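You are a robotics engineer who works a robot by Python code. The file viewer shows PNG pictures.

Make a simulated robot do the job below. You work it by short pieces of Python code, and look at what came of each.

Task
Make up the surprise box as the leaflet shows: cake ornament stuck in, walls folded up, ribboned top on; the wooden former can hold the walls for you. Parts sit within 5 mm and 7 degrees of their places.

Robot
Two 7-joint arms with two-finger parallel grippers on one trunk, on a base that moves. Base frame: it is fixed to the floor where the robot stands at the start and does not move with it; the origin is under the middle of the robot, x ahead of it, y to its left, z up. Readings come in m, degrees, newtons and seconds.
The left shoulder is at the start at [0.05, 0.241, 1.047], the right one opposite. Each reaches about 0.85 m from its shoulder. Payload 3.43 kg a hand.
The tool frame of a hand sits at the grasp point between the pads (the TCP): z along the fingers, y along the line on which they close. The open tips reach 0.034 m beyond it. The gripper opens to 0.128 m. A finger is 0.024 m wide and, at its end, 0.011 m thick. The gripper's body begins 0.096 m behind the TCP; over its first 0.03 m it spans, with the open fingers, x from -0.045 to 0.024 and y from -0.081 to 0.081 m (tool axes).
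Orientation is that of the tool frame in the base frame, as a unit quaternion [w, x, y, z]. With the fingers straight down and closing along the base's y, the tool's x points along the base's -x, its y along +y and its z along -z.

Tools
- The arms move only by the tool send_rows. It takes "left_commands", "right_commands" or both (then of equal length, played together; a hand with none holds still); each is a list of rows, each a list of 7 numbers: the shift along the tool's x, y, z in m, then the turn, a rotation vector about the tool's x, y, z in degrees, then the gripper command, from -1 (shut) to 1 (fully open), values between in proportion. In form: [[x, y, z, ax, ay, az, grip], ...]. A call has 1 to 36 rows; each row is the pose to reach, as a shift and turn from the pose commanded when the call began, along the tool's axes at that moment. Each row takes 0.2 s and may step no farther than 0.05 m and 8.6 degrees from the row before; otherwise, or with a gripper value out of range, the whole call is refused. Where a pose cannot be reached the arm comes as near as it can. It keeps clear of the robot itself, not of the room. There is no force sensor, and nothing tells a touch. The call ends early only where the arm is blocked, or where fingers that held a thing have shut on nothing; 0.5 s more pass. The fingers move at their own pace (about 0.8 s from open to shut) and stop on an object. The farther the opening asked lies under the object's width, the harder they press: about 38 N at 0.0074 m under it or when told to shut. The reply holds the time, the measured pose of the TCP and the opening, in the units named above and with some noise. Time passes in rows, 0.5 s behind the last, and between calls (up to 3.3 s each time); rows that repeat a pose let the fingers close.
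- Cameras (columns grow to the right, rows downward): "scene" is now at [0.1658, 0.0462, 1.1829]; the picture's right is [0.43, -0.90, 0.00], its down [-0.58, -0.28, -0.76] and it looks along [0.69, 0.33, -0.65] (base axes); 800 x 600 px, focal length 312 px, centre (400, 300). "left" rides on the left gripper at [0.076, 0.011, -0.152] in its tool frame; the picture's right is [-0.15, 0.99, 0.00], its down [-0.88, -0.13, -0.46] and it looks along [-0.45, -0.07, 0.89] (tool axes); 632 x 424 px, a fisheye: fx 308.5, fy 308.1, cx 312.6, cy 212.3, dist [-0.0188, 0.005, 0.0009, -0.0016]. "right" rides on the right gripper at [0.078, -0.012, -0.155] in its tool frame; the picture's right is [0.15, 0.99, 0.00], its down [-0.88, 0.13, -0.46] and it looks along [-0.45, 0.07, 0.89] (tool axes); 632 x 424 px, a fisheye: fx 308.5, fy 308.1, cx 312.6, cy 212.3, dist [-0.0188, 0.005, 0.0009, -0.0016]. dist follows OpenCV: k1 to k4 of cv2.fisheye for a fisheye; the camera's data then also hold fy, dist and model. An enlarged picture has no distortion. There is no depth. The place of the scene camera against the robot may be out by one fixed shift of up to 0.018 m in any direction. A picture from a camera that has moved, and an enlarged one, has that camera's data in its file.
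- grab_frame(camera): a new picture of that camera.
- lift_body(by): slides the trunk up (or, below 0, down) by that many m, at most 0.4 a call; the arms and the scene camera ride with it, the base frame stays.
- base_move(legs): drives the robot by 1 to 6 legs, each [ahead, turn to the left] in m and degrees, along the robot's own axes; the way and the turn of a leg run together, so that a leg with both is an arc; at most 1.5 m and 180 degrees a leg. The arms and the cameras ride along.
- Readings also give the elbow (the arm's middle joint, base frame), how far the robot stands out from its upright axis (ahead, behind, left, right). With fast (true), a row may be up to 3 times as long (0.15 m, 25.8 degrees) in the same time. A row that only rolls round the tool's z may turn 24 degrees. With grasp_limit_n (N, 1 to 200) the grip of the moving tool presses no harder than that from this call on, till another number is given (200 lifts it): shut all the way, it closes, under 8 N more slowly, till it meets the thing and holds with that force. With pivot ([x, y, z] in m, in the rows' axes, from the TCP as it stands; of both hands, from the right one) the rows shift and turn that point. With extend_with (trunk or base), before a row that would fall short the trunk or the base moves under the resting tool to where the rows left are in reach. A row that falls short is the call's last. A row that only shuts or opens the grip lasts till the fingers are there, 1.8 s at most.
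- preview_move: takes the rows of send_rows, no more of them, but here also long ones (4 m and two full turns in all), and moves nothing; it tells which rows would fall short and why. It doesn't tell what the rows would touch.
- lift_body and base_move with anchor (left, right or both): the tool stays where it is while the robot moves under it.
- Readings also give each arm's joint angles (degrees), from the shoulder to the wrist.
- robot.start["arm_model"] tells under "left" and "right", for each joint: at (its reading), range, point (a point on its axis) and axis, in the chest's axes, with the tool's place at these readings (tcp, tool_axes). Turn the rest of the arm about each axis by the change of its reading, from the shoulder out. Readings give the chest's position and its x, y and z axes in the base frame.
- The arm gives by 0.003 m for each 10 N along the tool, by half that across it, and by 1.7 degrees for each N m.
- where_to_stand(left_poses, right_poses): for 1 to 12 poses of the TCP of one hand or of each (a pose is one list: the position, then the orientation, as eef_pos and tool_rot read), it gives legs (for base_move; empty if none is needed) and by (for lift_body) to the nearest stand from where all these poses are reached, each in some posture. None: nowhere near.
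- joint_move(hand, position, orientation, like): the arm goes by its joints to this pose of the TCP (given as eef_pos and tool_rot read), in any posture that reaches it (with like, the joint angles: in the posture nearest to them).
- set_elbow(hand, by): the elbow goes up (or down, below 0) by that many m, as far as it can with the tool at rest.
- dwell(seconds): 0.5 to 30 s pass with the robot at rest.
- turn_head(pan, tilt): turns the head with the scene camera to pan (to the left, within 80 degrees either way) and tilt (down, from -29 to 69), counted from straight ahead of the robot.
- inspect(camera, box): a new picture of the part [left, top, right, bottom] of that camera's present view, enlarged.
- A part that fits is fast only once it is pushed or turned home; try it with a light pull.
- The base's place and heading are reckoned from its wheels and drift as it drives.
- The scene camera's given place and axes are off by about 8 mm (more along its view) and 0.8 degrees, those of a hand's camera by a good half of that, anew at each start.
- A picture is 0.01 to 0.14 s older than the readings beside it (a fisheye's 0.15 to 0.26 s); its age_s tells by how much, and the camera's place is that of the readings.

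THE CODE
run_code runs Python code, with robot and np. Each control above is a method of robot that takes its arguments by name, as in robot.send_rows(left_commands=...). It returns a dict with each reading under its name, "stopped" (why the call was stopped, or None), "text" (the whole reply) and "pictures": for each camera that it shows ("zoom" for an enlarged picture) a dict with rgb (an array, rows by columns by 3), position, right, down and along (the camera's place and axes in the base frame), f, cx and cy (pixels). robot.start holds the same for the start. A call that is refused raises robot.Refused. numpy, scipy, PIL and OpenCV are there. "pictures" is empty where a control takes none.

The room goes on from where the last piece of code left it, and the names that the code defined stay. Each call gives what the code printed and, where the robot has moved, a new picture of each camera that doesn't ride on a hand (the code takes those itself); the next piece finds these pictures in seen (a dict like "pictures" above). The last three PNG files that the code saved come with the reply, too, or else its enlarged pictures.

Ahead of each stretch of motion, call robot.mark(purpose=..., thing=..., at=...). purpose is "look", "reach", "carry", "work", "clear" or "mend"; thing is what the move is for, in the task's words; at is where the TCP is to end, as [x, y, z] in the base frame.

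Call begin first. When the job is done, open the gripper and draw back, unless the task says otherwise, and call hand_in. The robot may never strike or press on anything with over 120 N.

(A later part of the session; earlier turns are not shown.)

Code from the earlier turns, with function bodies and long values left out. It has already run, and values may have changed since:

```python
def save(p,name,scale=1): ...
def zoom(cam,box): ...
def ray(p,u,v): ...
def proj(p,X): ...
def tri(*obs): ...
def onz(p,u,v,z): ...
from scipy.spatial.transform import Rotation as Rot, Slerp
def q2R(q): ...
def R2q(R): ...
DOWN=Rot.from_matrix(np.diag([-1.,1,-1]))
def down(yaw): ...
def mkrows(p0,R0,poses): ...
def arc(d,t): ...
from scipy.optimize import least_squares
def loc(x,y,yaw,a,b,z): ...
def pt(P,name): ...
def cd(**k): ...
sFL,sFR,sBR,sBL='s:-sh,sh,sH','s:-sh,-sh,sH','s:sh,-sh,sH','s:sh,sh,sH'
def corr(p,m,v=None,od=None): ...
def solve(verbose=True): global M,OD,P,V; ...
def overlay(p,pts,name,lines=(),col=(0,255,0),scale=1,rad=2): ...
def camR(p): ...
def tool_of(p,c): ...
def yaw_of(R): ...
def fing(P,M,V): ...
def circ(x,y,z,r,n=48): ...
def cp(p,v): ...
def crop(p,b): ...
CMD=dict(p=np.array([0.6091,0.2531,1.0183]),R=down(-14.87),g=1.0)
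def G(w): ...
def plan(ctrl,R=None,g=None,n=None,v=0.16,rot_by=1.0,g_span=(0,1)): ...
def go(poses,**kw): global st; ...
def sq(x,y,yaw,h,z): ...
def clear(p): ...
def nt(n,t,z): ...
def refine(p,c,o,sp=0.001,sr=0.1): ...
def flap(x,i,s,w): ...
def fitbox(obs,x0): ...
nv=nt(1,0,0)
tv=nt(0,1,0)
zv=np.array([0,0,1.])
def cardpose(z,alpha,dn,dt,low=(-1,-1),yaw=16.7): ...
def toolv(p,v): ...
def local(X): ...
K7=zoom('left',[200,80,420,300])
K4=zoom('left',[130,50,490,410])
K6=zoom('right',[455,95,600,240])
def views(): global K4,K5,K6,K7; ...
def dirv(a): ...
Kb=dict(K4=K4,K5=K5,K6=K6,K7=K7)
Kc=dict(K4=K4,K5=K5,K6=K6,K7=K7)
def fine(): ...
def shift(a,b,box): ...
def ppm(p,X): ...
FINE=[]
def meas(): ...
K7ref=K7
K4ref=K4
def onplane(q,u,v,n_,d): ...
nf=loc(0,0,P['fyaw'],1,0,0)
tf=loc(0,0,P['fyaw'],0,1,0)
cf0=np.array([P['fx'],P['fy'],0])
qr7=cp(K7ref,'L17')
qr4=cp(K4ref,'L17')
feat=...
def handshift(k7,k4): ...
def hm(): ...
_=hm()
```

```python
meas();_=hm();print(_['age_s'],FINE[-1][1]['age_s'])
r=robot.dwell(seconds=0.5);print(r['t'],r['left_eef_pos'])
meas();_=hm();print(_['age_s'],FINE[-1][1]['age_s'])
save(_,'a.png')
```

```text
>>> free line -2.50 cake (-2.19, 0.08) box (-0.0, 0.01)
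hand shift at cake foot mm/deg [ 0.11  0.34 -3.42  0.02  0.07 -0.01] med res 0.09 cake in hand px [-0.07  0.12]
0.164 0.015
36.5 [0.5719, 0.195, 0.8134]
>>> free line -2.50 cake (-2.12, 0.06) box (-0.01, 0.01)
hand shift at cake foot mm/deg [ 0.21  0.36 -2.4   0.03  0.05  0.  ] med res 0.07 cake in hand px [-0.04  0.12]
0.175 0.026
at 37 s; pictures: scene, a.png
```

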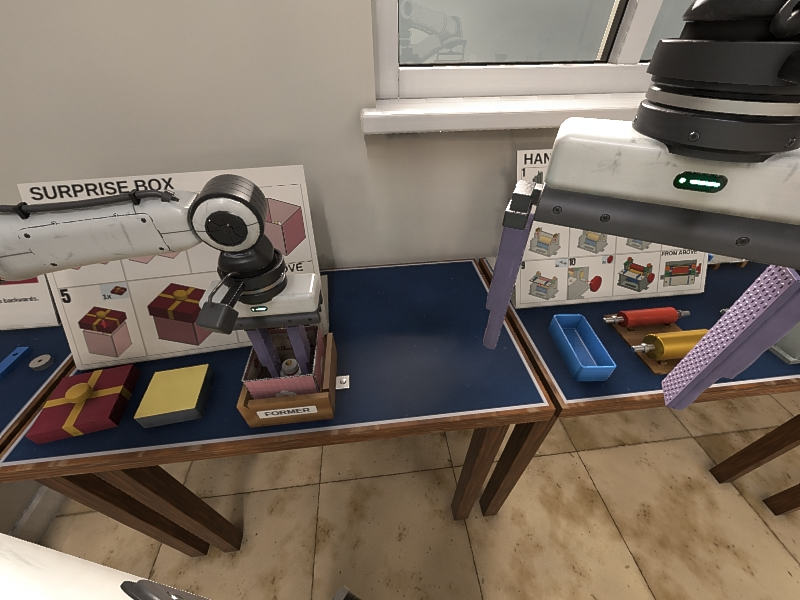

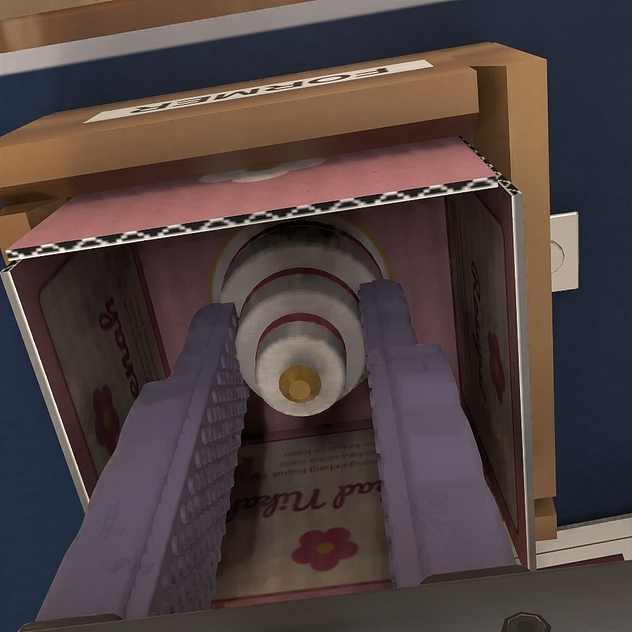

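```python
robot.mark(purpose='mend',thing='cake ornament',at=[0.5705,0.194,0.805])
go([cardpose(z_,0,0,0) for z_ in (0.822,0.838,0.85,0.849,0.838,0.824,0.815,0.810,0.806,0.805,0.805,0.805,0.805,0.805)]);meas()
robot.mark(purpose='clear',thing='cake ornament',at=[0.5705,0.194,0.90])
p_,R_,_=cardpose(0.8098,0,0,0)
go([cardpose(0.808,0,0,0),(p_,R_,-1),(p_,R_,G(0.043))]+[(np.array([0.5705,0.194,z_]),R_,G(0.043)) for z_ in (0.815,0.83,0.855,0.88,0.895,0.90)])
views();Z=fine();save(Z,'b.png')
```

```text
stopped None t 39.4 
cmd [0.5705 0.194  0.805 ] [16.7  0.  -0. ] 
read [0.5706, 0.1941, 0.8122] [16.7951  0.0167  0.1134] 
cam [0.5709 0.1942 0.8108] [16.912  0.011  0.175] 
width 0.0324 q [82.9, 75.0, -82.1, 126.3, 89.1, -92.0, 82.9] chest [0.1486, -0.0188, 1.0468]
>>> free line -10.00 cake (-4.66, 0.24) box (-0.13, 0.06)
stopped None t 41.8 
cmd [0.5705 0.194  0.9   ] [16.7  0.  -0. ] 
read [0.57, 0.1951, 0.9019] [16.7951  0.0167  0.1134] 
cam [0.5711 0.1946 0.9017] [16.8212  0.0436  0.1663] 
width 0.0434 q [94.4, 72.9, -76.2, 123.6, 101.2, -104.2, 84.0] chest [0.1481, -0.0189, 1.0458]
at 42 s; pictures: scene, a.png, c.png, b.png
```

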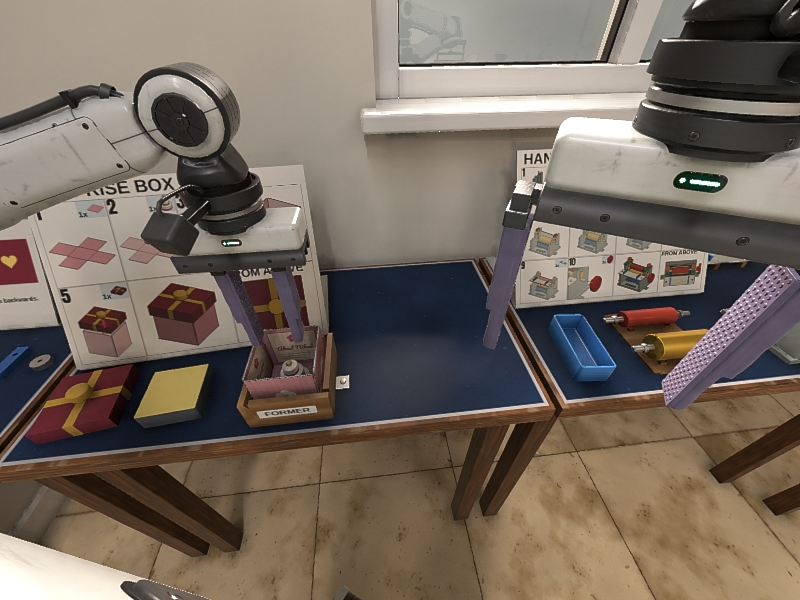

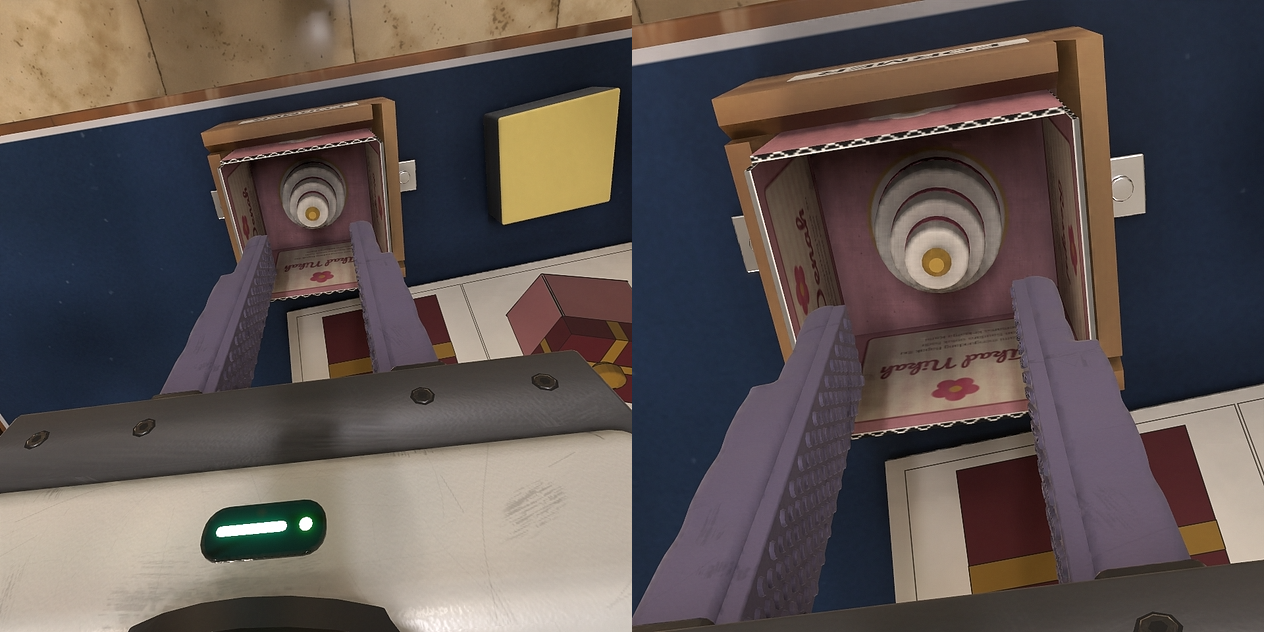

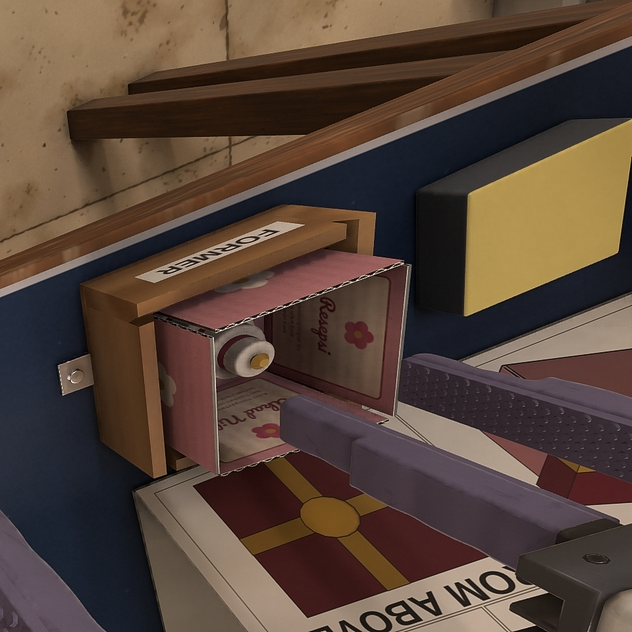

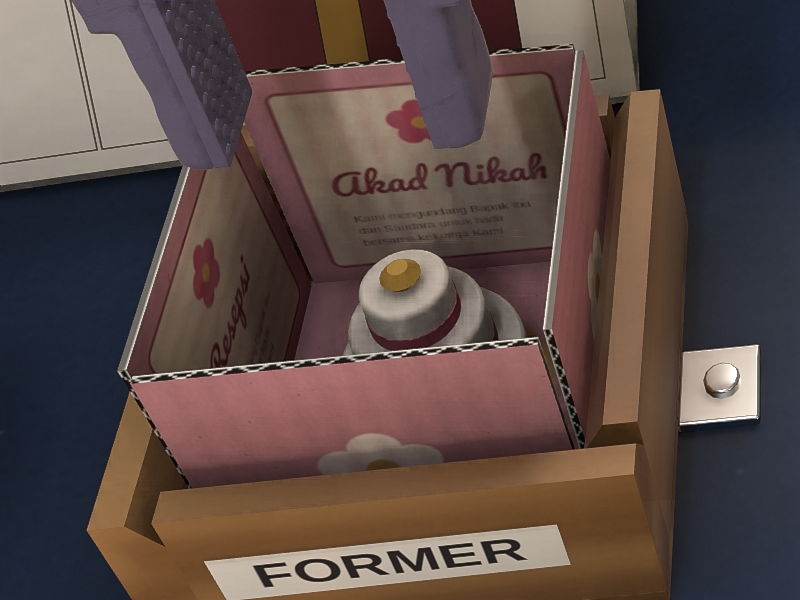

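```python
N1=zoom('left',[222,84,382,244])
v9=refine(K7,'L',{'f:-O,O,H':(469,36),'f:-O,-O,H':(79,100),'f:O,O,H':(493,389),'f:-T,-O,H':(87,127),'f:-I,-O,H':(93,146),'f:-O,T,H':(443,40),'f:I,O,H':(491,357)},sp=0.002)
vs=refine(Z,'S',{'f:-O,-O,H':(635,475),'f:-O,O,H':(87,529),'f:O,-O,H':(660,90),'f:-T,-O,H':(635,444),'f:-O,T,H':(123,526),'f:O,-T,H':(630,92)})
vr=refine(K6,'R',{'f:-O,-O,0':(79,282),'f:-O,-O,H':(136,301),sFR:(467,195),'f:O,-O,H':(152,479),'f:-O,O,H':(375,212)})
q7=corr(K7,M['L'],v9);qs=corr(Z,M['S'],vs);q6=corr(K6,M['R'],vr)
for nm,o in (('front wall right end outer',[(q7,120,156),(qs,539,345),(q6,214,329)]),('front wall left end outer',[(q7,428,107),(qs,133,384),(q6,402,260)]),('right wall front end outer',[(q7,114,170),(qs,551,330),(q6,213,338)]),('left wall front outer',[(q7,447,119),(qs,118,373),(q6,411,264)]),('right wall back outer',[(qs,584,50),(q6,218,474)]),('cherry',[(q7,304,266),(qs,397,267)])):
    X,e=tri(*o);print(nm,local(X),e)
zt_=0.8407
ln=[sq(P['fx'],P['fy'],P['fyaw'],0.0467,zt_)]
overlay(corr(N1,M['L'],v9),[],'o1.png',ln,scale=2)
overlay(qs,[],'o2.png',ln,scale=1.6)
```

```text
refine [ 0.001  -0.0001  0.0017  0.0132 -0.0199  0.0403] [ 1.  -0.3  0.6  0.3 -0.7  0.7  0.1  0.1 -0.7  0.1  0.2  0.2 -0.8 -1.2]
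refine [ 0.0002  0.      0.0005  0.0422  0.0242 -0.1242] [-1.5 -0.7 -0.2  1.1 -0.2 -0.5  0.6 -0.4  1.   0.3  0.4  0.1]
refine [ 0.0005 -0.0001  0.0004 -0.0034  0.0655 -0.1435] [-0.1  1.4  0.1  2.   0.2 -1.4  1.  -2.1 -0.8 -0.1]
front wall right end outer [-0.0468 -0.0436  0.8399] [0.0003 0.0003 0.0003]
front wall left end outer [-0.0473  0.0423  0.8412] [0.0003 0.0004 0.0002]
right wall front end outer [-0.0435 -0.0459  0.8415] [0.0004 0.0008 0.0009]
left wall front outer [-0.0432  0.047   0.8404] [0.0001 0.0005 0.0005]
right wall back outer [ 0.0422 -0.047   0.8429] [0.0006 0.0006]
cherry [0.0005 0.0001 0.8136] [0.0001 0.0001]
at 42 s; pictures: o1.png, o2.png
```

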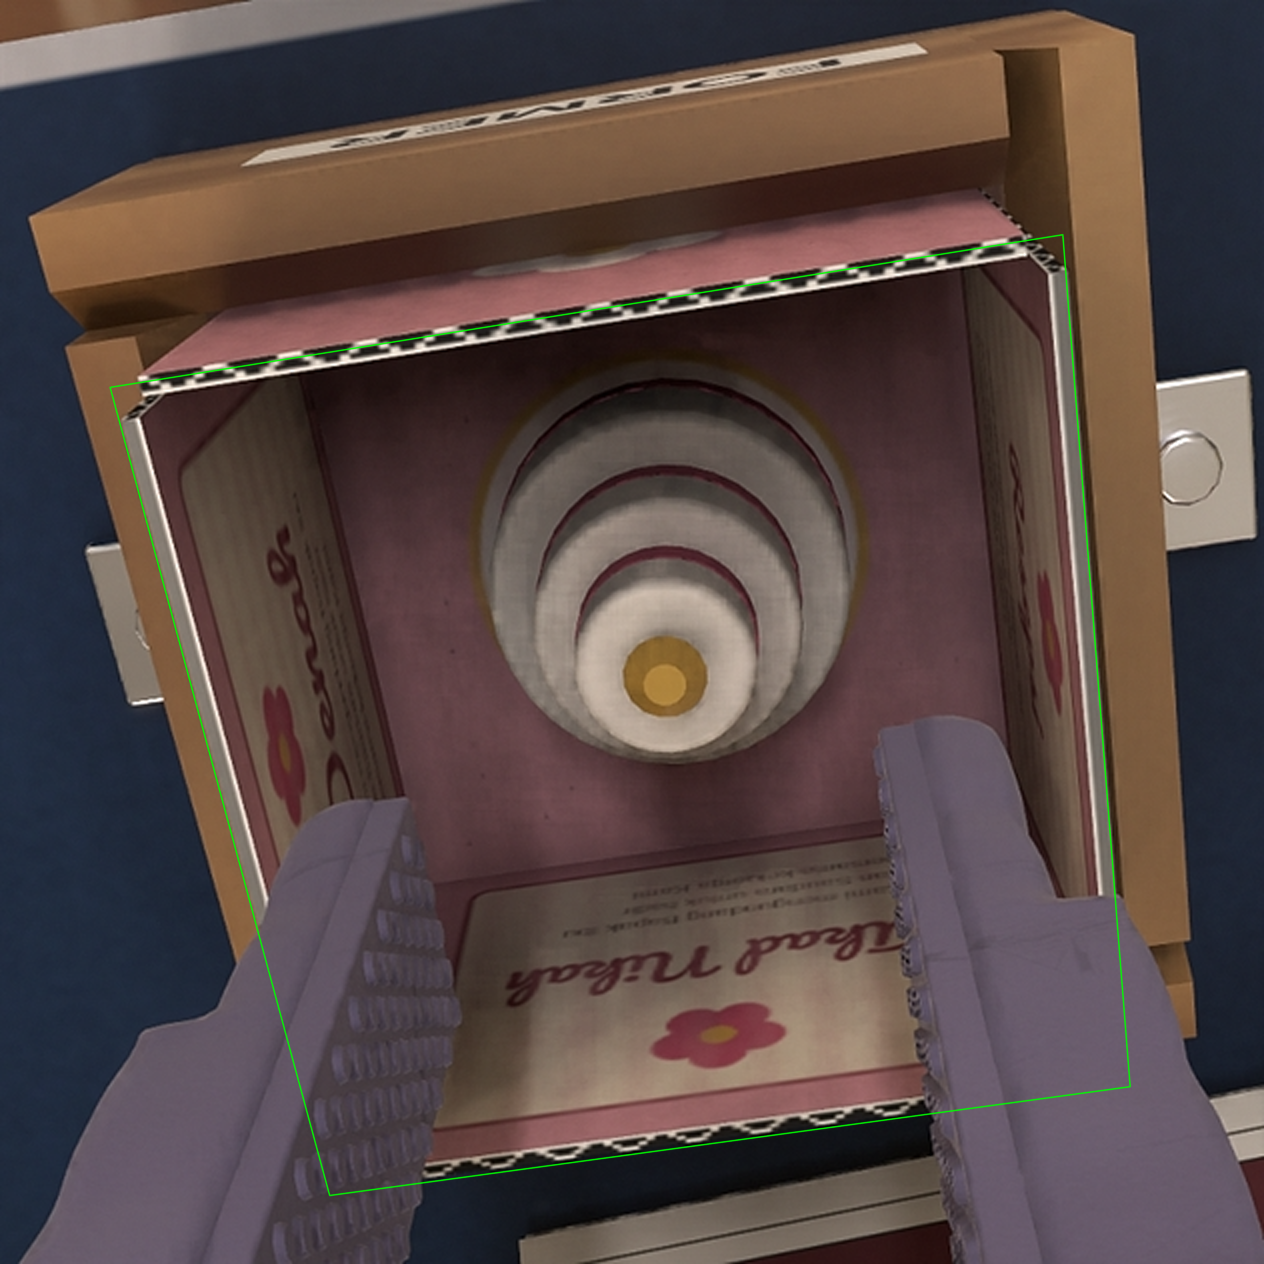

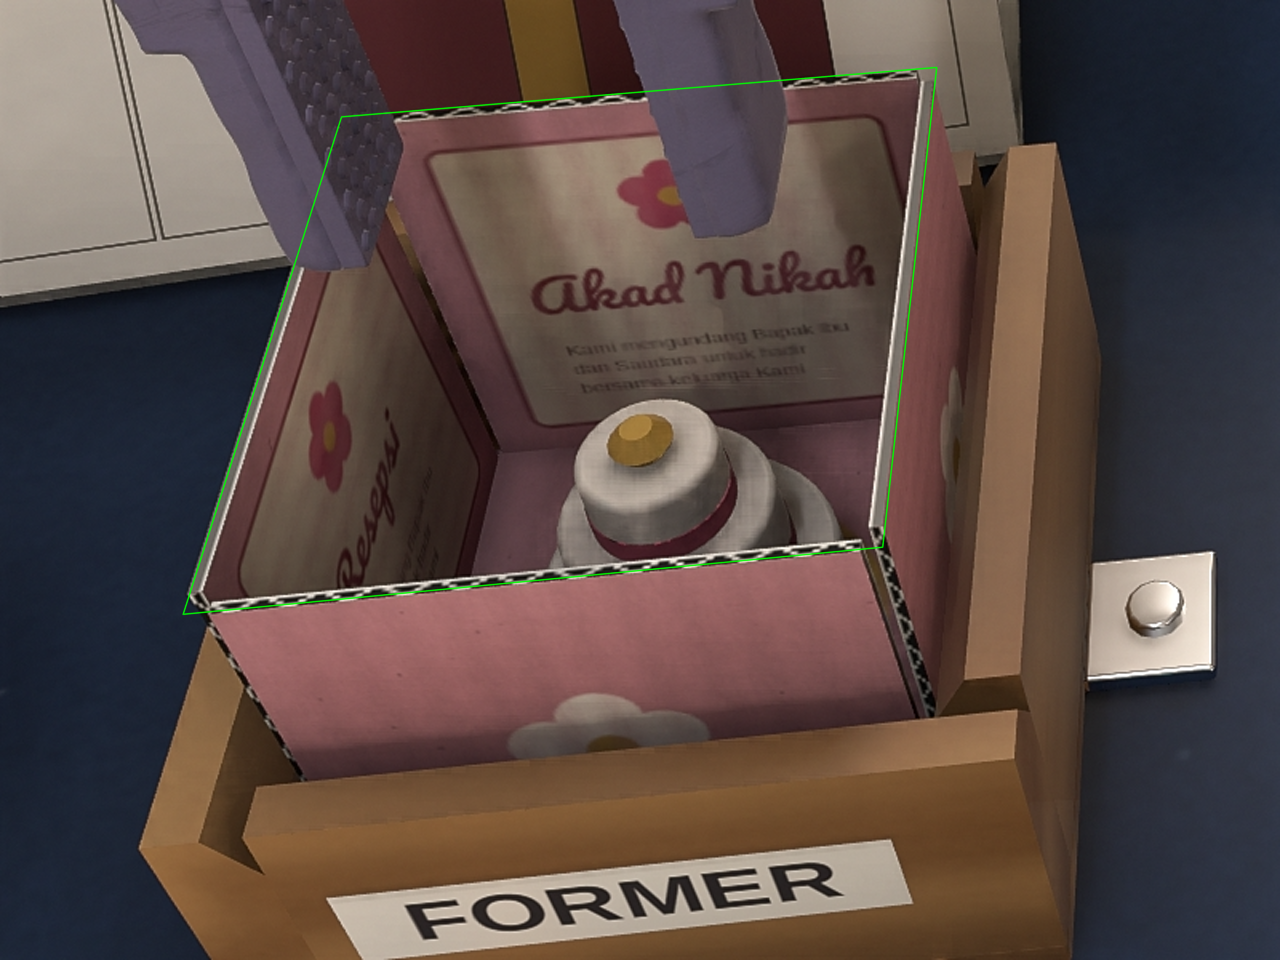

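```python
lg=np.array([P['lx']+0.0003,P['ly']-0.0003,0.7915])
robot.mark(purpose='reach',thing='ribboned top',at=list(map(float,lg)))
ps=plan([(0.52,0.35,0.905),(lg[0],lg[1],0.89),(lg[0],lg[1],0.82),lg],n=12,R=down(25.9),g=G(0.116),rot_by=0.75,g_span=(0.05,0.5))
L20=go(ps)
O1=zoom('left',[170,50,450,330]);O2=zoom('scene',[0,325,200,475])
save(O1,'a.png',1.5);save(O2,'b.png')
```

```text
stopped None t 44.6 
cmd [0.4852 0.4918 0.7915] [25.9  0.  -0. ] 
read [0.4869, 0.4934, 0.7923] [25.8773  0.1629  0.1976] 
cam [0.4865 0.4947 0.7921] [25.9417  0.1667  0.1953] 
width 0.1156 q [81.2, 122.2, -88.6, 113.1, 91.8, -82.8, 31.6] chest [0.1487, -0.0177, 1.0439]
at 45 s; pictures: scene, a.png, b.png
```

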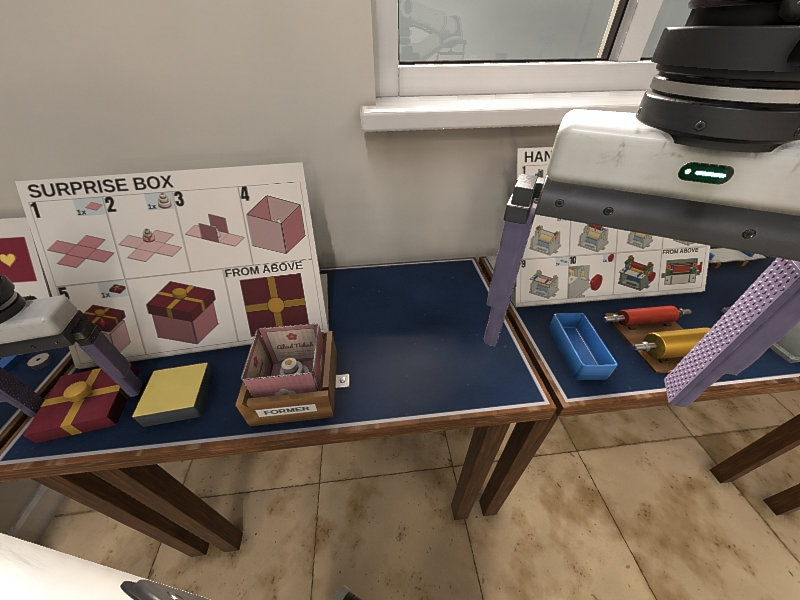

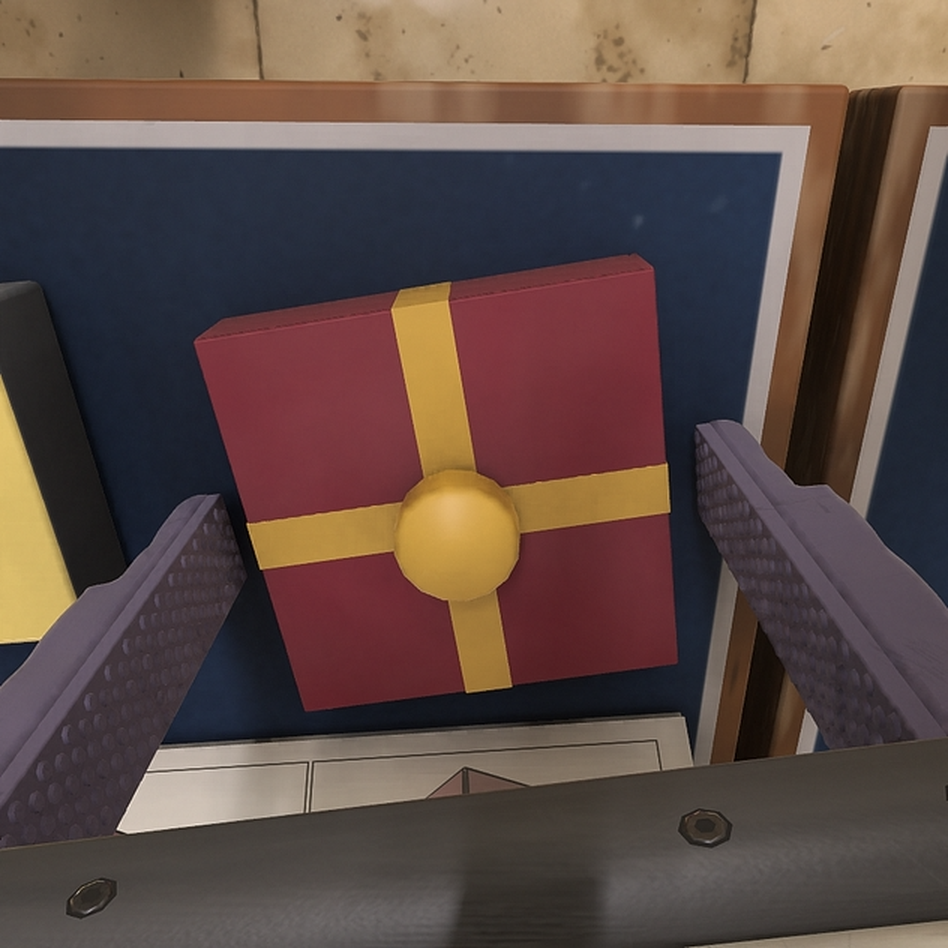

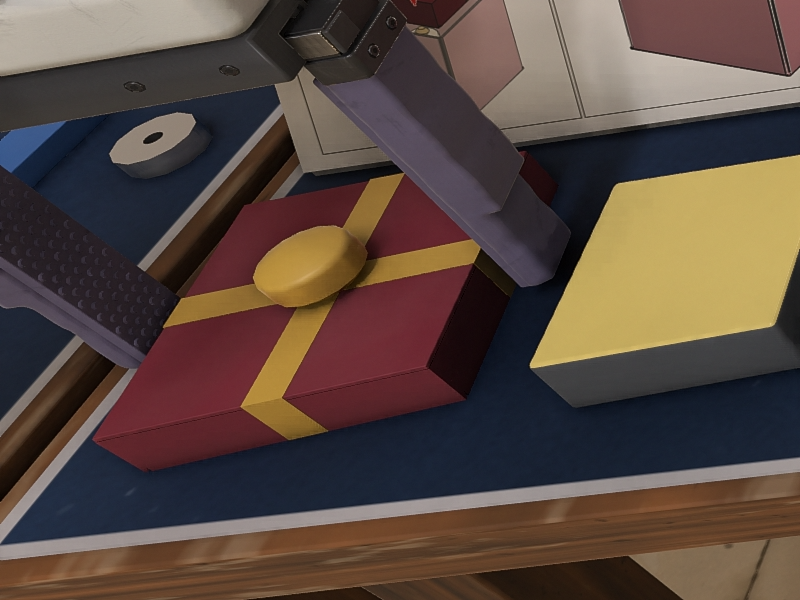

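```python
def lidfit(p,o):
    # lid pose (top centre) in the tool frame, from the hand camera alone
    q=cp(p,'L99');t,Rt=tool_of(p,'L')
    def X(x,k): return t+Rt.apply(x[:3]+(Rot.from_rotvec(x[3:],degrees=True)*DOWN).apply([k[0]*P['lh'],k[1]*P['lh'],-k[2]*P['lH']]))
    s=least_squares(lambda x:np.concatenate([proj(q,X(x,k))[0]-uv for k,uv in o.items()]),[0,0,0.018,0,0,0],x_scale=[.001]*3+[1]*3)
    print('lid in tool',s.x,np.round(s.fun,1));return s.x
u=lambda a,b,s=1.5:np.array([(a+.5)/s-.5,(b+.5)/s-.5])
xl=lidfit(O1,{(-1,1,0):u(654,267),(-1,-1,0):u(194,340),(1,-1,0):u(304,711),(1,1,0):u(677,663),(-1,1,1):u(636,254),(-1,-1,1):u(221,319)})
d=CMD['R'].apply([xl[0],xl[1],0]);print(d)
assert np.linalg.norm(d)<0.005
p_=CMD['p']+d
L21=go([(p_,CMD['R'],G(0.108)),(p_,CMD['R'],-1)],grasp_limit_n=18)
O1=zoom('left',[210,105,430,300]);O2=zoom('scene',[0,325,200,475])
save(O1,'a.png',1.5);save(O2,'b.png')
```

```text
lid in tool [ 0.0028 -0.0002  0.0203  0.5023 -0.3392  0.1286] [ 0.1  0.5 -0.4 -0.2  0.1  0.3  0.1 -0.1 -0.4 -0.3  0.5 -0.3]
[-0.0024 -0.0014  0.    ]
stopped None t 46.7 
cmd [0.4828 0.4904 0.7915] [25.9  0.  -0. ] 
read [0.4846, 0.4915, 0.7922] [25.8775  0.0513  0.2233] 
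cam [0.4839 0.4904 0.7919] [25.9786  0.1335  0.1711] 
width 0.0976 q [81.1, 122.7, -88.6, 113.8, 91.8, -82.6, 31.9] chest [0.1488, -0.0177, 1.0439]
at 47 s; pictures: scene, a.png, b.png
```

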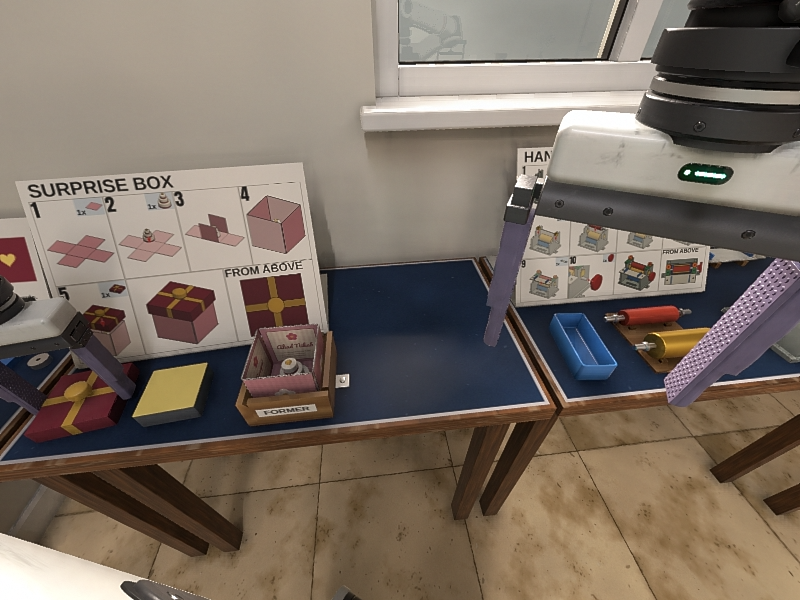

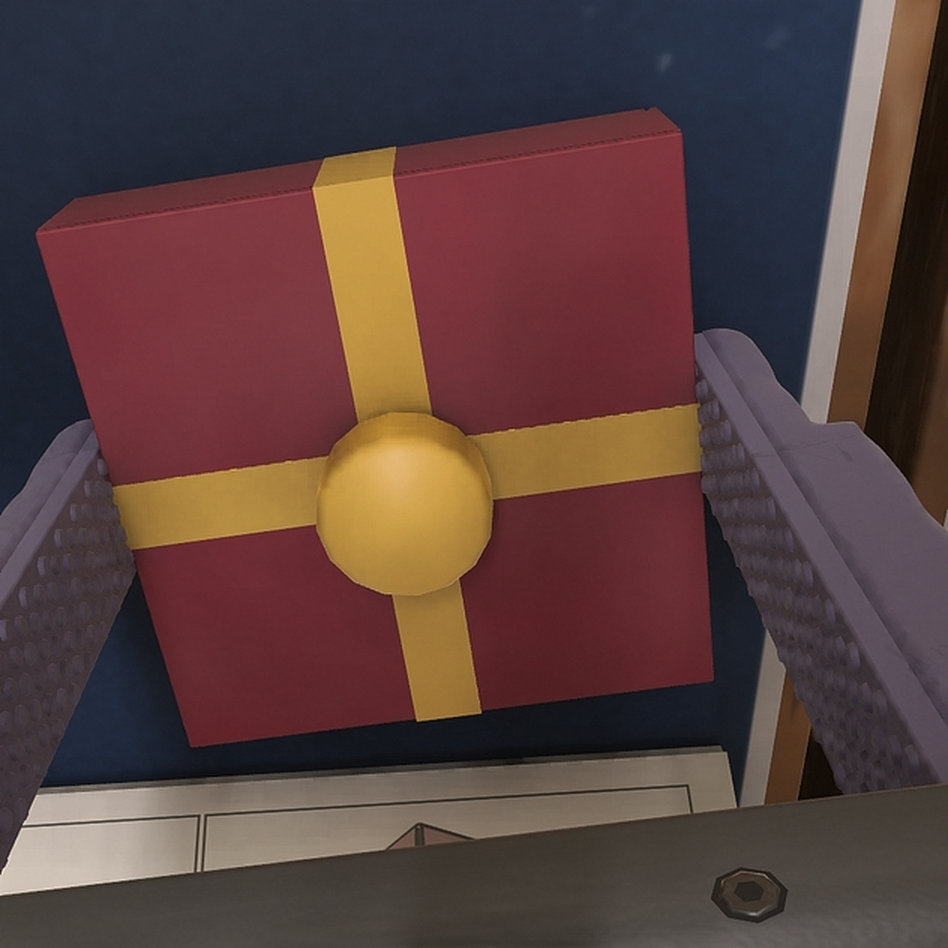

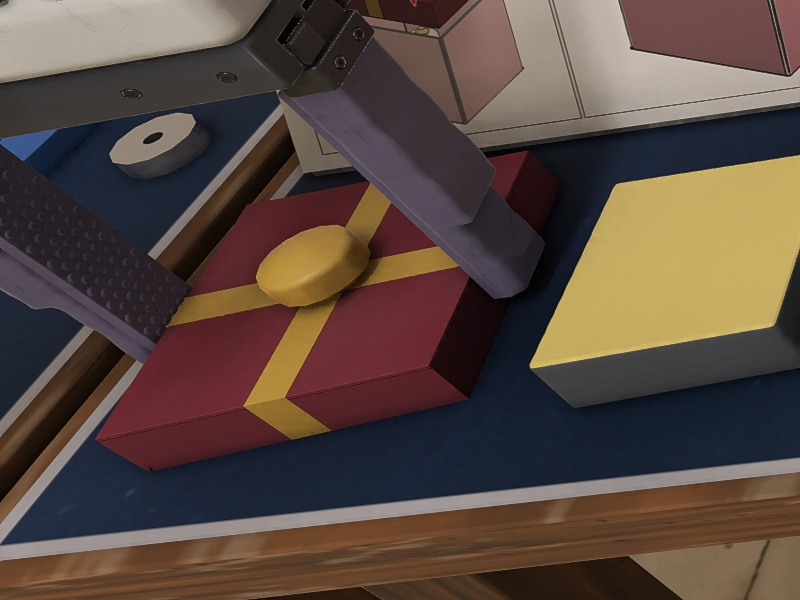

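```python
xl=lidfit(O1,{(-1,1,0):u(681,132),(-1,-1,0):u(37,234),(1,-1,0):u(191,747),(1,1,0):u(713,681),(-1,1,1):u(652,108),(-1,-1,1):u(76,198)})
Olid=O1
C0=np.array([0.5687,0.1935,0])
RIM=np.array([xl[0],xl[1],0.0422])
def lidpose(h,alpha,dn,dt,yaw=16.75,g=-1):
    d=(nv+tv)/np.sqrt(2);R_=Rot.from_rotvec(np.cross(zv,d)*alpha,degrees=True)*down(yaw)
    c=C0+[0,0,0.8407+h]+dn*nv+dt*tv
    return (c-R_.apply(RIM),R_,g)
hp,hR,_=lidpose(0.012,4,.0015,.0015)
robot.mark(purpose='carry',thing='ribboned top',at=list(map(float,lidpose(-0.021,0,0,0)[0])))
ps=plan([(CMD['p'][0],CMD['p'][1],0.90),(0.535,0.29,0.93),(hp[0],hp[1],0.925),hp],n=12,R=hR,rot_by=0.9)
print([(round(float(p_@tv),3),round(float(p_[2]-0.047),3)) for p_,_,_ in ps])
L22=go(ps)
O1=zoom('left',[210,105,430,300]);O2=fine();O3=zoom('right',[468,100,598,230])
save(O1,'a.png',1.5);save(O2,'b.png',1.5);save(O3,'c.png',1.5)
```

```text
lid in tool [-0.0007 -0.0001  0.0197  0.2603 -0.228   0.0162] [-0.5 -0.1 -0.6 -1.   0.  -0.1 -0.2 -0.8  1.5  0.6 -0.2  1.4]
[(0.329, 0.76), (0.326, 0.785), (0.314, 0.815), (0.288, 0.844), (0.25, 0.863), (0.207, 0.871), (0.162, 0.876), (0.12, 0.88), (0.081, 0.881), (0.049, 0.877), (0.028, 0.863), (0.025, 0.848)]
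stopped None t 50.0 
cmd [0.5704 0.1979 0.8948] [16.8082  1.889  -3.5265] 
read [0.5693, 0.1979, 0.8958] [16.9645  1.9407 -3.3013] 
cam [0.572  0.1978 0.896 ] [16.9981  2.0123 -3.2677] 
width 0.0975 q [79.0, 74.0, -60.4, 122.1, 101.2, -105.7, 81.4] chest [0.1486, -0.0192, 1.0473]
at 50 s; pictures: scene, a.png, b.png, c.png
```

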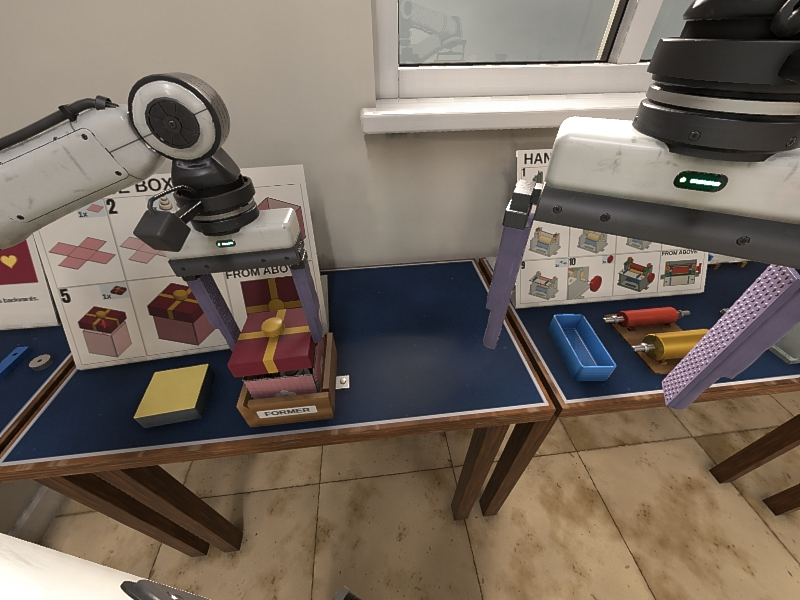

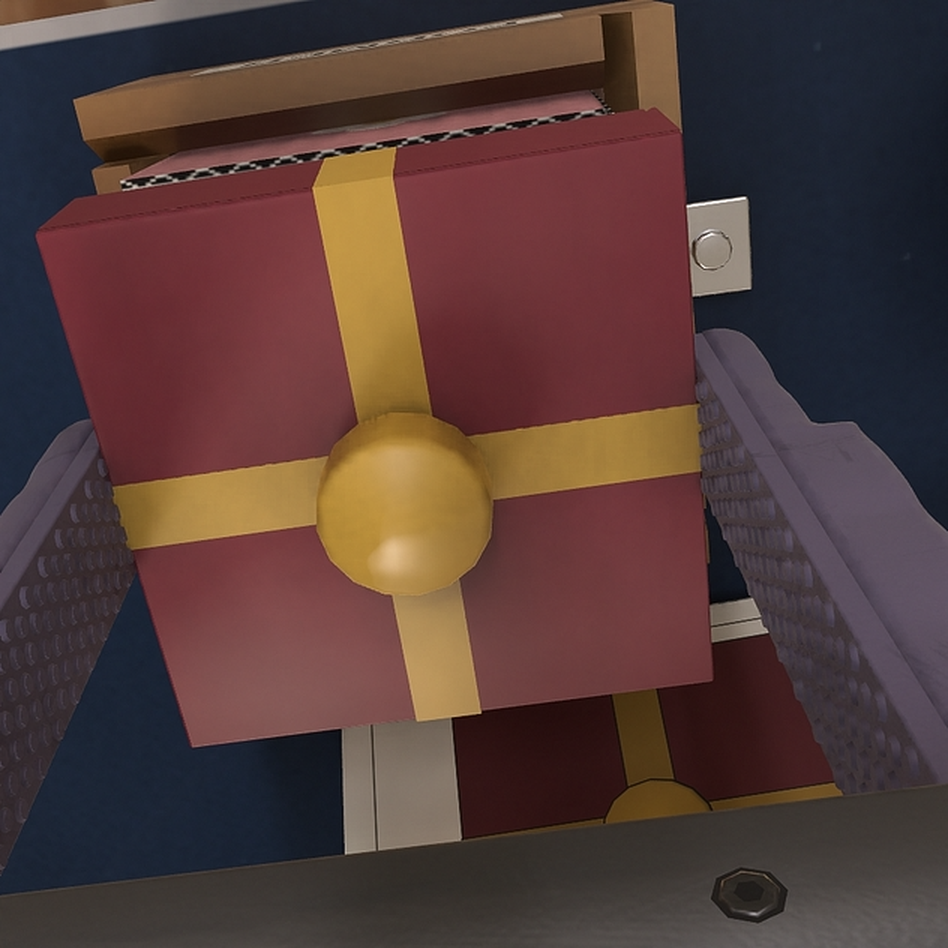

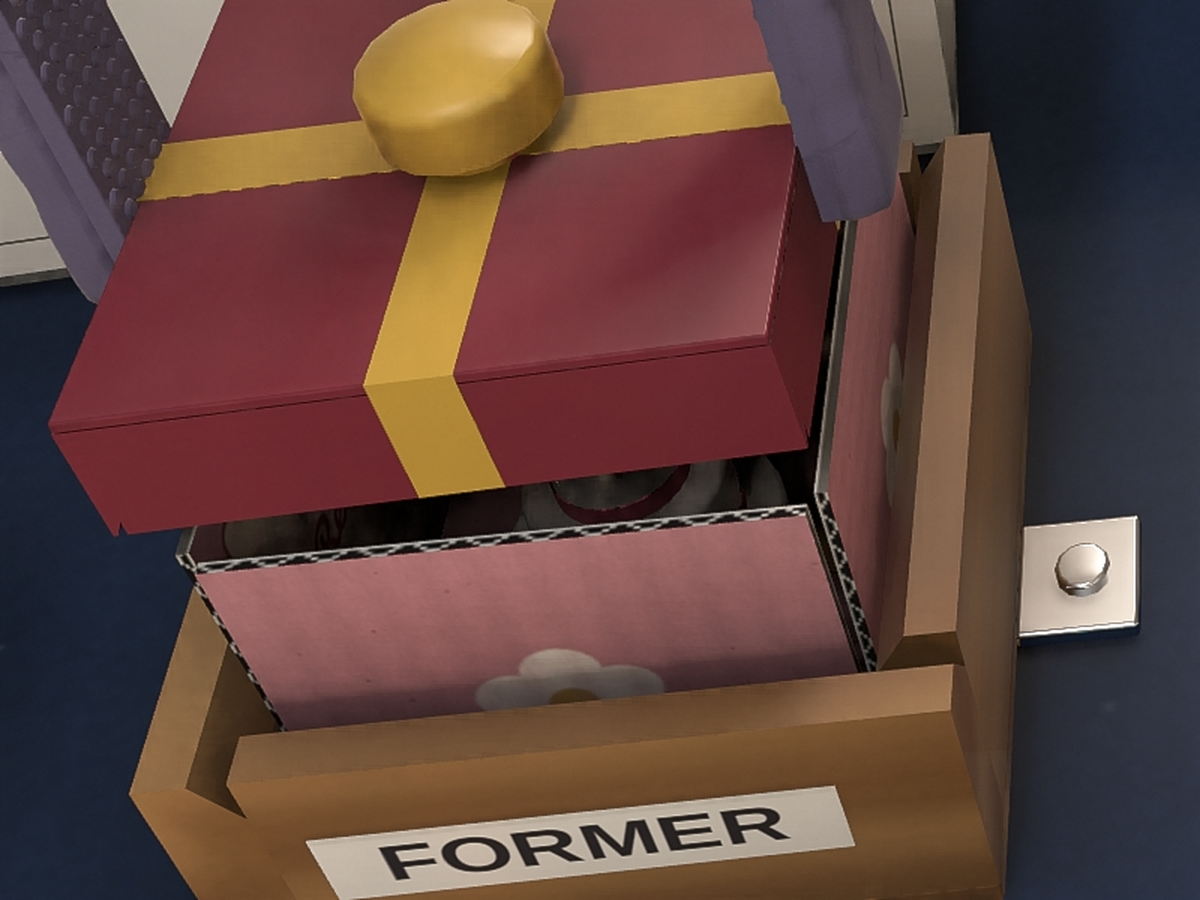

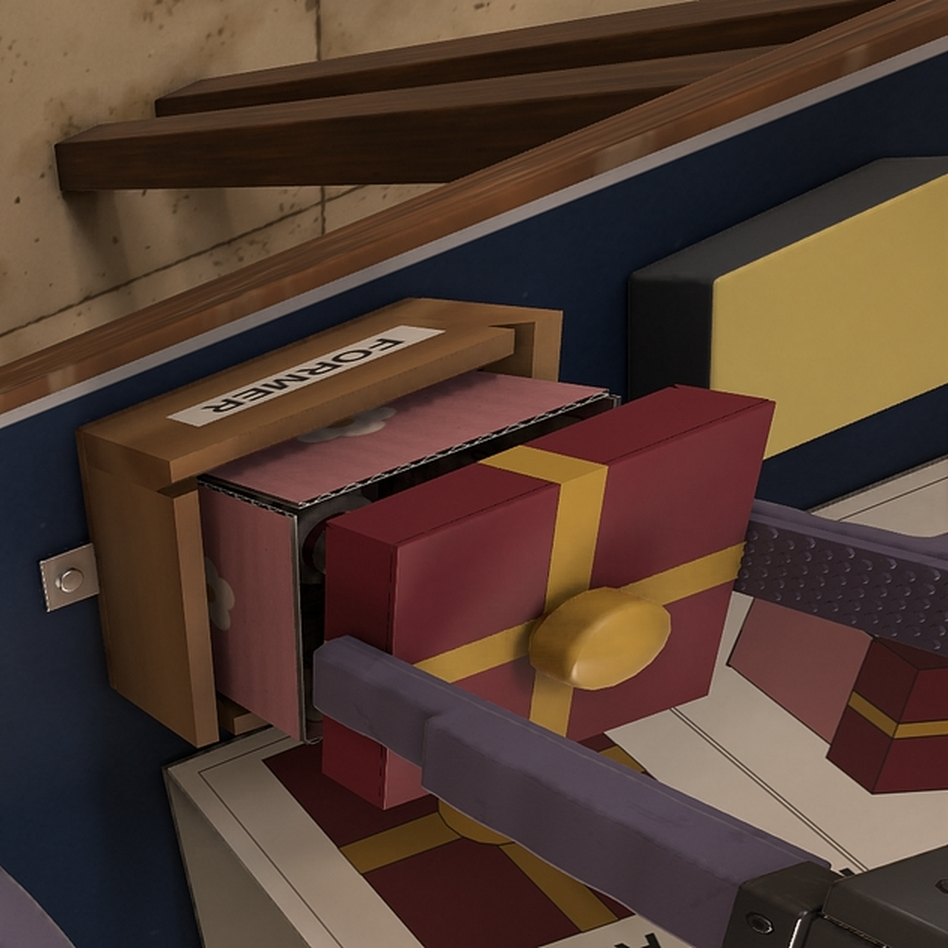

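```python
v9=refine(O1,'L',{'f:-O,O,H':u(675,6),'f:-O,-O,H':u(73,101),'f:O,O,H':u(709,562),'f:-T,-O,H':u(83,141),'f:-I,-O,H':u(92,169),'f:-O,T,H':u(633,13),'f:-O,I,H':u(603,17)},sp=0.002)
vs=refine(O2,'S',{'f:-O,-O,H':u(951,712),'f:-O,O,H':u(130,793),'f:O,-O,H':u(990,133),'f:-T,-O,H':u(952,665),'f:-O,T,H':u(184,789),'f:O,-T,H':u(945,136)})
vr=refine(O3,'R',{'f:-O,-O,0':u(75,428),'f:-O,-O,H':u(169,460),sFR:u(714,279),'f:O,-O,H':u(197,747),'f:-O,O,H':u(563,310),'f:-O,O,0':u(413,298)})
q7=corr(O1,M['L'],v9);qs=corr(O2,M['S'],vs);q6=corr(O3,M['R'],vr)
def lidX(x,k):
    Rb=Rot.from_euler('z',P['fyaw'],degrees=True)*Rot.from_rotvec(x[3:6],degrees=True)
    return loc(P['fx'],P['fy'],P['fyaw'],x[0]/1000,x[1]/1000,0.8407+x[2]/1000)+Rb.apply([k[0]*P['lh'],k[1]*P['lh'],(1-k[2])*P['lH']])
def lidworld(obs):
    s=least_squares(lambda x:np.concatenate([proj(q,lidX(x,k))[0]-uv for q,k,uv in obs]),np.zeros(6),loss='soft_l1')
    print('rim centre n,t,h mm',np.round(s.x[:3],2),'rot',np.round(s.x[3:],2),np.round(s.fun,1));return s.x
oL=[(q7,(-1,1,0),u(681,132)),(q7,(-1,-1,0),u(37,234)),(q7,(1,-1,0),u(191,747)),(q7,(1,1,0),u(713,681)),(q7,(-1,1,1),u(654,108)),(q7,(-1,-1,1),u(76,198))]
oS=[(qs,(-1,1,0),u(49,425)),(qs,(-1,-1,0),u(766,335)),(qs,(-1,1,1),u(113,536)),(qs,(-1,-1,1),u(807,448)),(q6,(-1,1,0),u(776,402)),(q6,(-1,-1,0),u(398,547)),(q6,(1,-1,0),u(385,810)),(q6,(1,1,0),u(709,694)),(q6,(-1,-1,1),u(327,517)),(q6,(1,-1,1),u(322,773)),(q6,(-1,1,1),u(678,384))]
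lidworld(oL);lidworld(oS);xw=lidworld(oL+oS)
```

```text
refine [ 0.0013 -0.0013  0.0012 -0.0177  0.0498 -0.0095] [-0.4 -0.2  0.5 -0.7  0.5  0.9  0.9 -0.1 -0.2  0.6 -0.4 -0.5 -0.7  0. ]
refine [ 0.0004 -0.0002  0.0008  0.0119  0.0112 -0.1039] [-0.7 -1.  -0.5  1.  -0.4  0.   0.7 -0.4  0.8 -0.2  0.2  0.5]
refine [ 0.0005 -0.0006  0.0003  0.0062  0.001  -0.0841] [ 0.6  0.2  0.7  0.4  0.6  0.5  0.9 -0.5 -0.8  0.2 -1.7 -1.2]
rim centre n,t,h mm [ 1.53  1.79 11.16] rot [-2.65  2.7   0.11] [-0.1  0.  -0.6 -1.   0.1 -0.1  0.1 -0.5  0.6  0.6 -0.1  1.3]
rim centre n,t,h mm [ 1.41  1.62 11.84] rot [-2.69  2.82  0.01] [ 0.   0.2  0.9  1.5  0.7 -3.4 -0.6 -2.2 -0.3 -1.3 -0.1 -1.2 -0.3 -1.5 -0.4 -0.4  1.7  2.5  2.5 -1.   0.4  0.2]
rim centre n,t,h mm [ 1.45  1.82 11.53] rot [-2.59  2.91  0.11] [ 0.3  0.4 -1.3 -0.5  0.   0.1  0.2 -0.1  1.   0.5 -0.7  1.3 -0.1  0.8  1.   1.9  0.3 -2.7 -0.8 -1.8 -0.6 -1.5 -0.5 -1.1 -0.6 -2.  -0.5 -0.9  1.5  2.5  2.4
 -1.5  0.3 -0.1]
at 50 s; pictures: none, as the robot has not moved
```

```python
ps=[lidpose(0.007,4,.0012,.0011),lidpose(0.003,4,.0012,.0011),lidpose(0.0018,4,.0002,.0001),lidpose(0.0012,3.8,-.0007,-.0008),lidpose(-0.0005,3.0,-.0007,-.0008),lidpose(-0.0028,1.8,-.0007,-.0008),lidpose(-0.005,0.7,-.0004,-.0005),lidpose(-0.008,0,-.00015,-.0003)]
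L23=go(ps)
O1=zoom('left',[210,105,430,300]);O2=fine();O3=zoom('right',[468,100,598,230])
save(O1,'a.png');save(O2,'b.png');save(O3,'c.png')
```

```text
stopped None t 52.1 
cmd [0.5679 0.1931 0.8749] [16.75  0.   -0.  ] 
read [0.566, 0.194, 0.8762] [16.795  -0.1301 -0.0967] 
cam [0.5664 0.1947 0.8741] [16.8522 -0.0152  0.0155] 
width 0.0975 q [77.4, 72.7, -62.1, 125.7, 96.2, -104.9, 84.6] chest [0.1486, -0.0192, 1.0473]
at 52 s; pictures: scene, a.png, b.png, c.png
```

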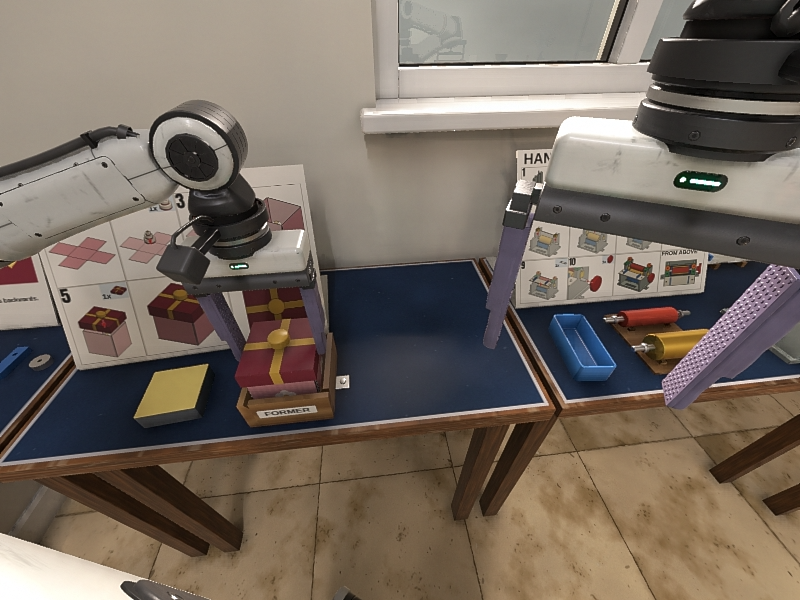

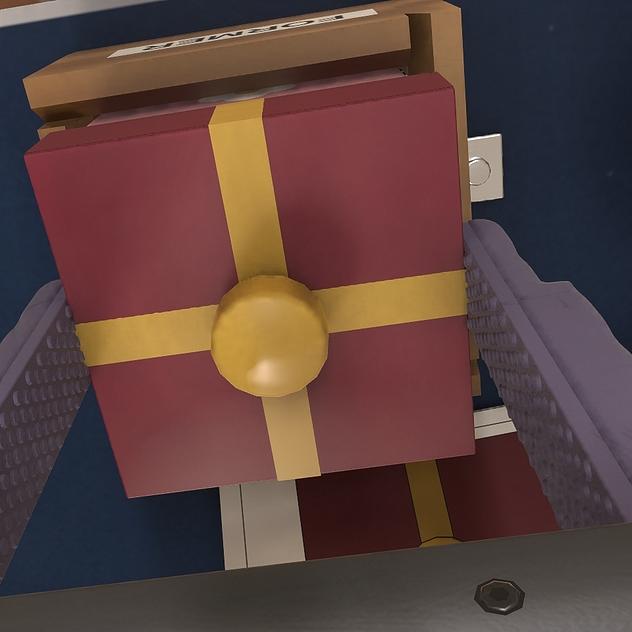

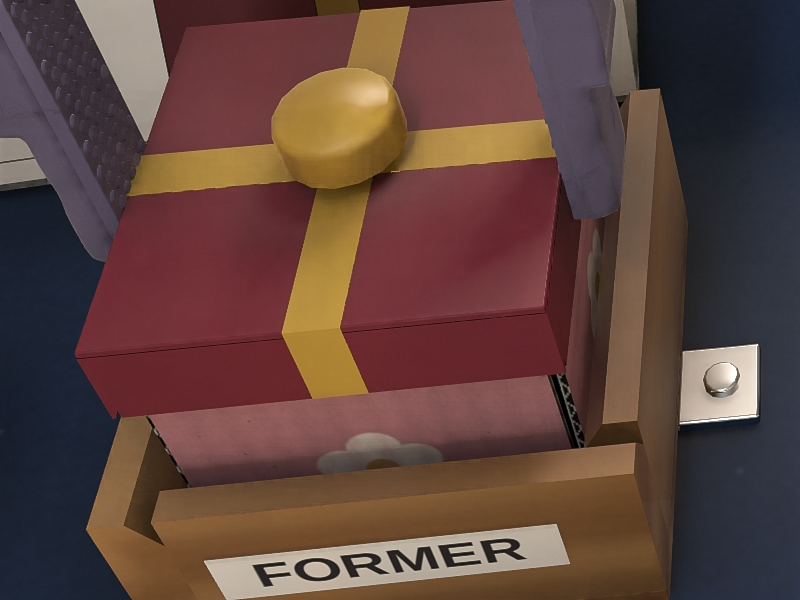

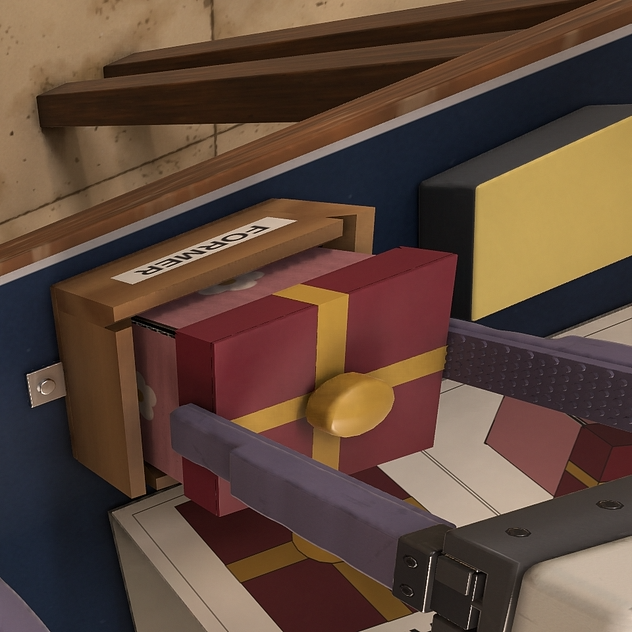

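```python
qs=corr(O2,M['S'],refine(O2,'S',{'f:-O,-O,H':(635,475),'f:-O,O,H':(87,529),'f:O,-O,H':(660,89),'f:-T,-O,H':(635,444),'f:-O,T,H':(123,526),'f:O,-T,H':(630,91)}))
q7=corr(O1,M['L'],refine(O1,'L',{'f:-O,O,H':(461,9),'f:-O,-O,H':(23,79),'f:-T,-O,H':(30,109),'f:-I,-O,H':(37,129),'f:-O,T,H':(430,14),'f:O,O,H':(480,395)},sp=0.002))
xw=lidworld([(q7,k,uv) for _,k,uv in oL]+[(qs,(-1,1,0),(75,354)),(qs,(-1,-1,0),(544,307)),(qs,(1,1,0),(186,28)),(qs,(-1,-1,1),(567,373))])
dn=-0.00015+float(np.clip((-0.2-xw[0])/1000,-.001,.001));dt=-0.0003+float(np.clip(-xw[1]/1000,-.001,.001))
robot.mark(purpose='work',thing='ribboned top',at=list(map(float,lidpose(-0.0238,0,dn,dt)[0])))
L24=go([lidpose(h,0,dn,dt) for h in (-0.012,-0.017,-0.021,-0.0238)])
O1=zoom('left',[210,105,430,300]);O2=fine();O3=zoom('right',[468,100,598,230])
save(O1,'a.png');save(O2,'b.png');save(O3,'c.png')
```

```text
refine [ 0.0002 -0.0002  0.0007  0.0153  0.0181 -0.1058] [-1.3 -1.  -0.4  1.  -0.2 -0.1  0.7 -0.7  0.9  0.2  0.4  0.5]
refine [-0.0005  0.0018 -0.0002 -0.0289  0.023  -0.0558] [-0.6 -0.2 -0.7  0.2  0.9 -0.3 -0.   0.6  0.2 -0.4  0.3  0.3]
rim centre n,t,h mm [-0.69  0.31 -7.96] rot [-0.13 -0.03  0.05] [ 0.1  0.3 -0.9 -0.7  0.1 -0.2  0.  -0.5  0.8  0.5 -0.4  1.3  0.1  0.2  0.7  1.7 -0.1  0.2 -2.7 -1.7]
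stopped None t 53.1 
cmd [0.5685 0.1929 0.8591] [16.75  0.   -0.  ] 
read [0.5671, 0.1938, 0.8624] [16.6816  0.1301  0.0968] 
cam [0.5686 0.1932 0.8611] [16.8251 -0.0506  0.0937] 
width 0.0975 q [75.5, 73.0, -63.0, 125.9, 94.3, -103.2, 84.2] chest [0.1482, -0.0194, 1.0474]
at 53 s; pictures: scene, a.png, b.png, c.png
```

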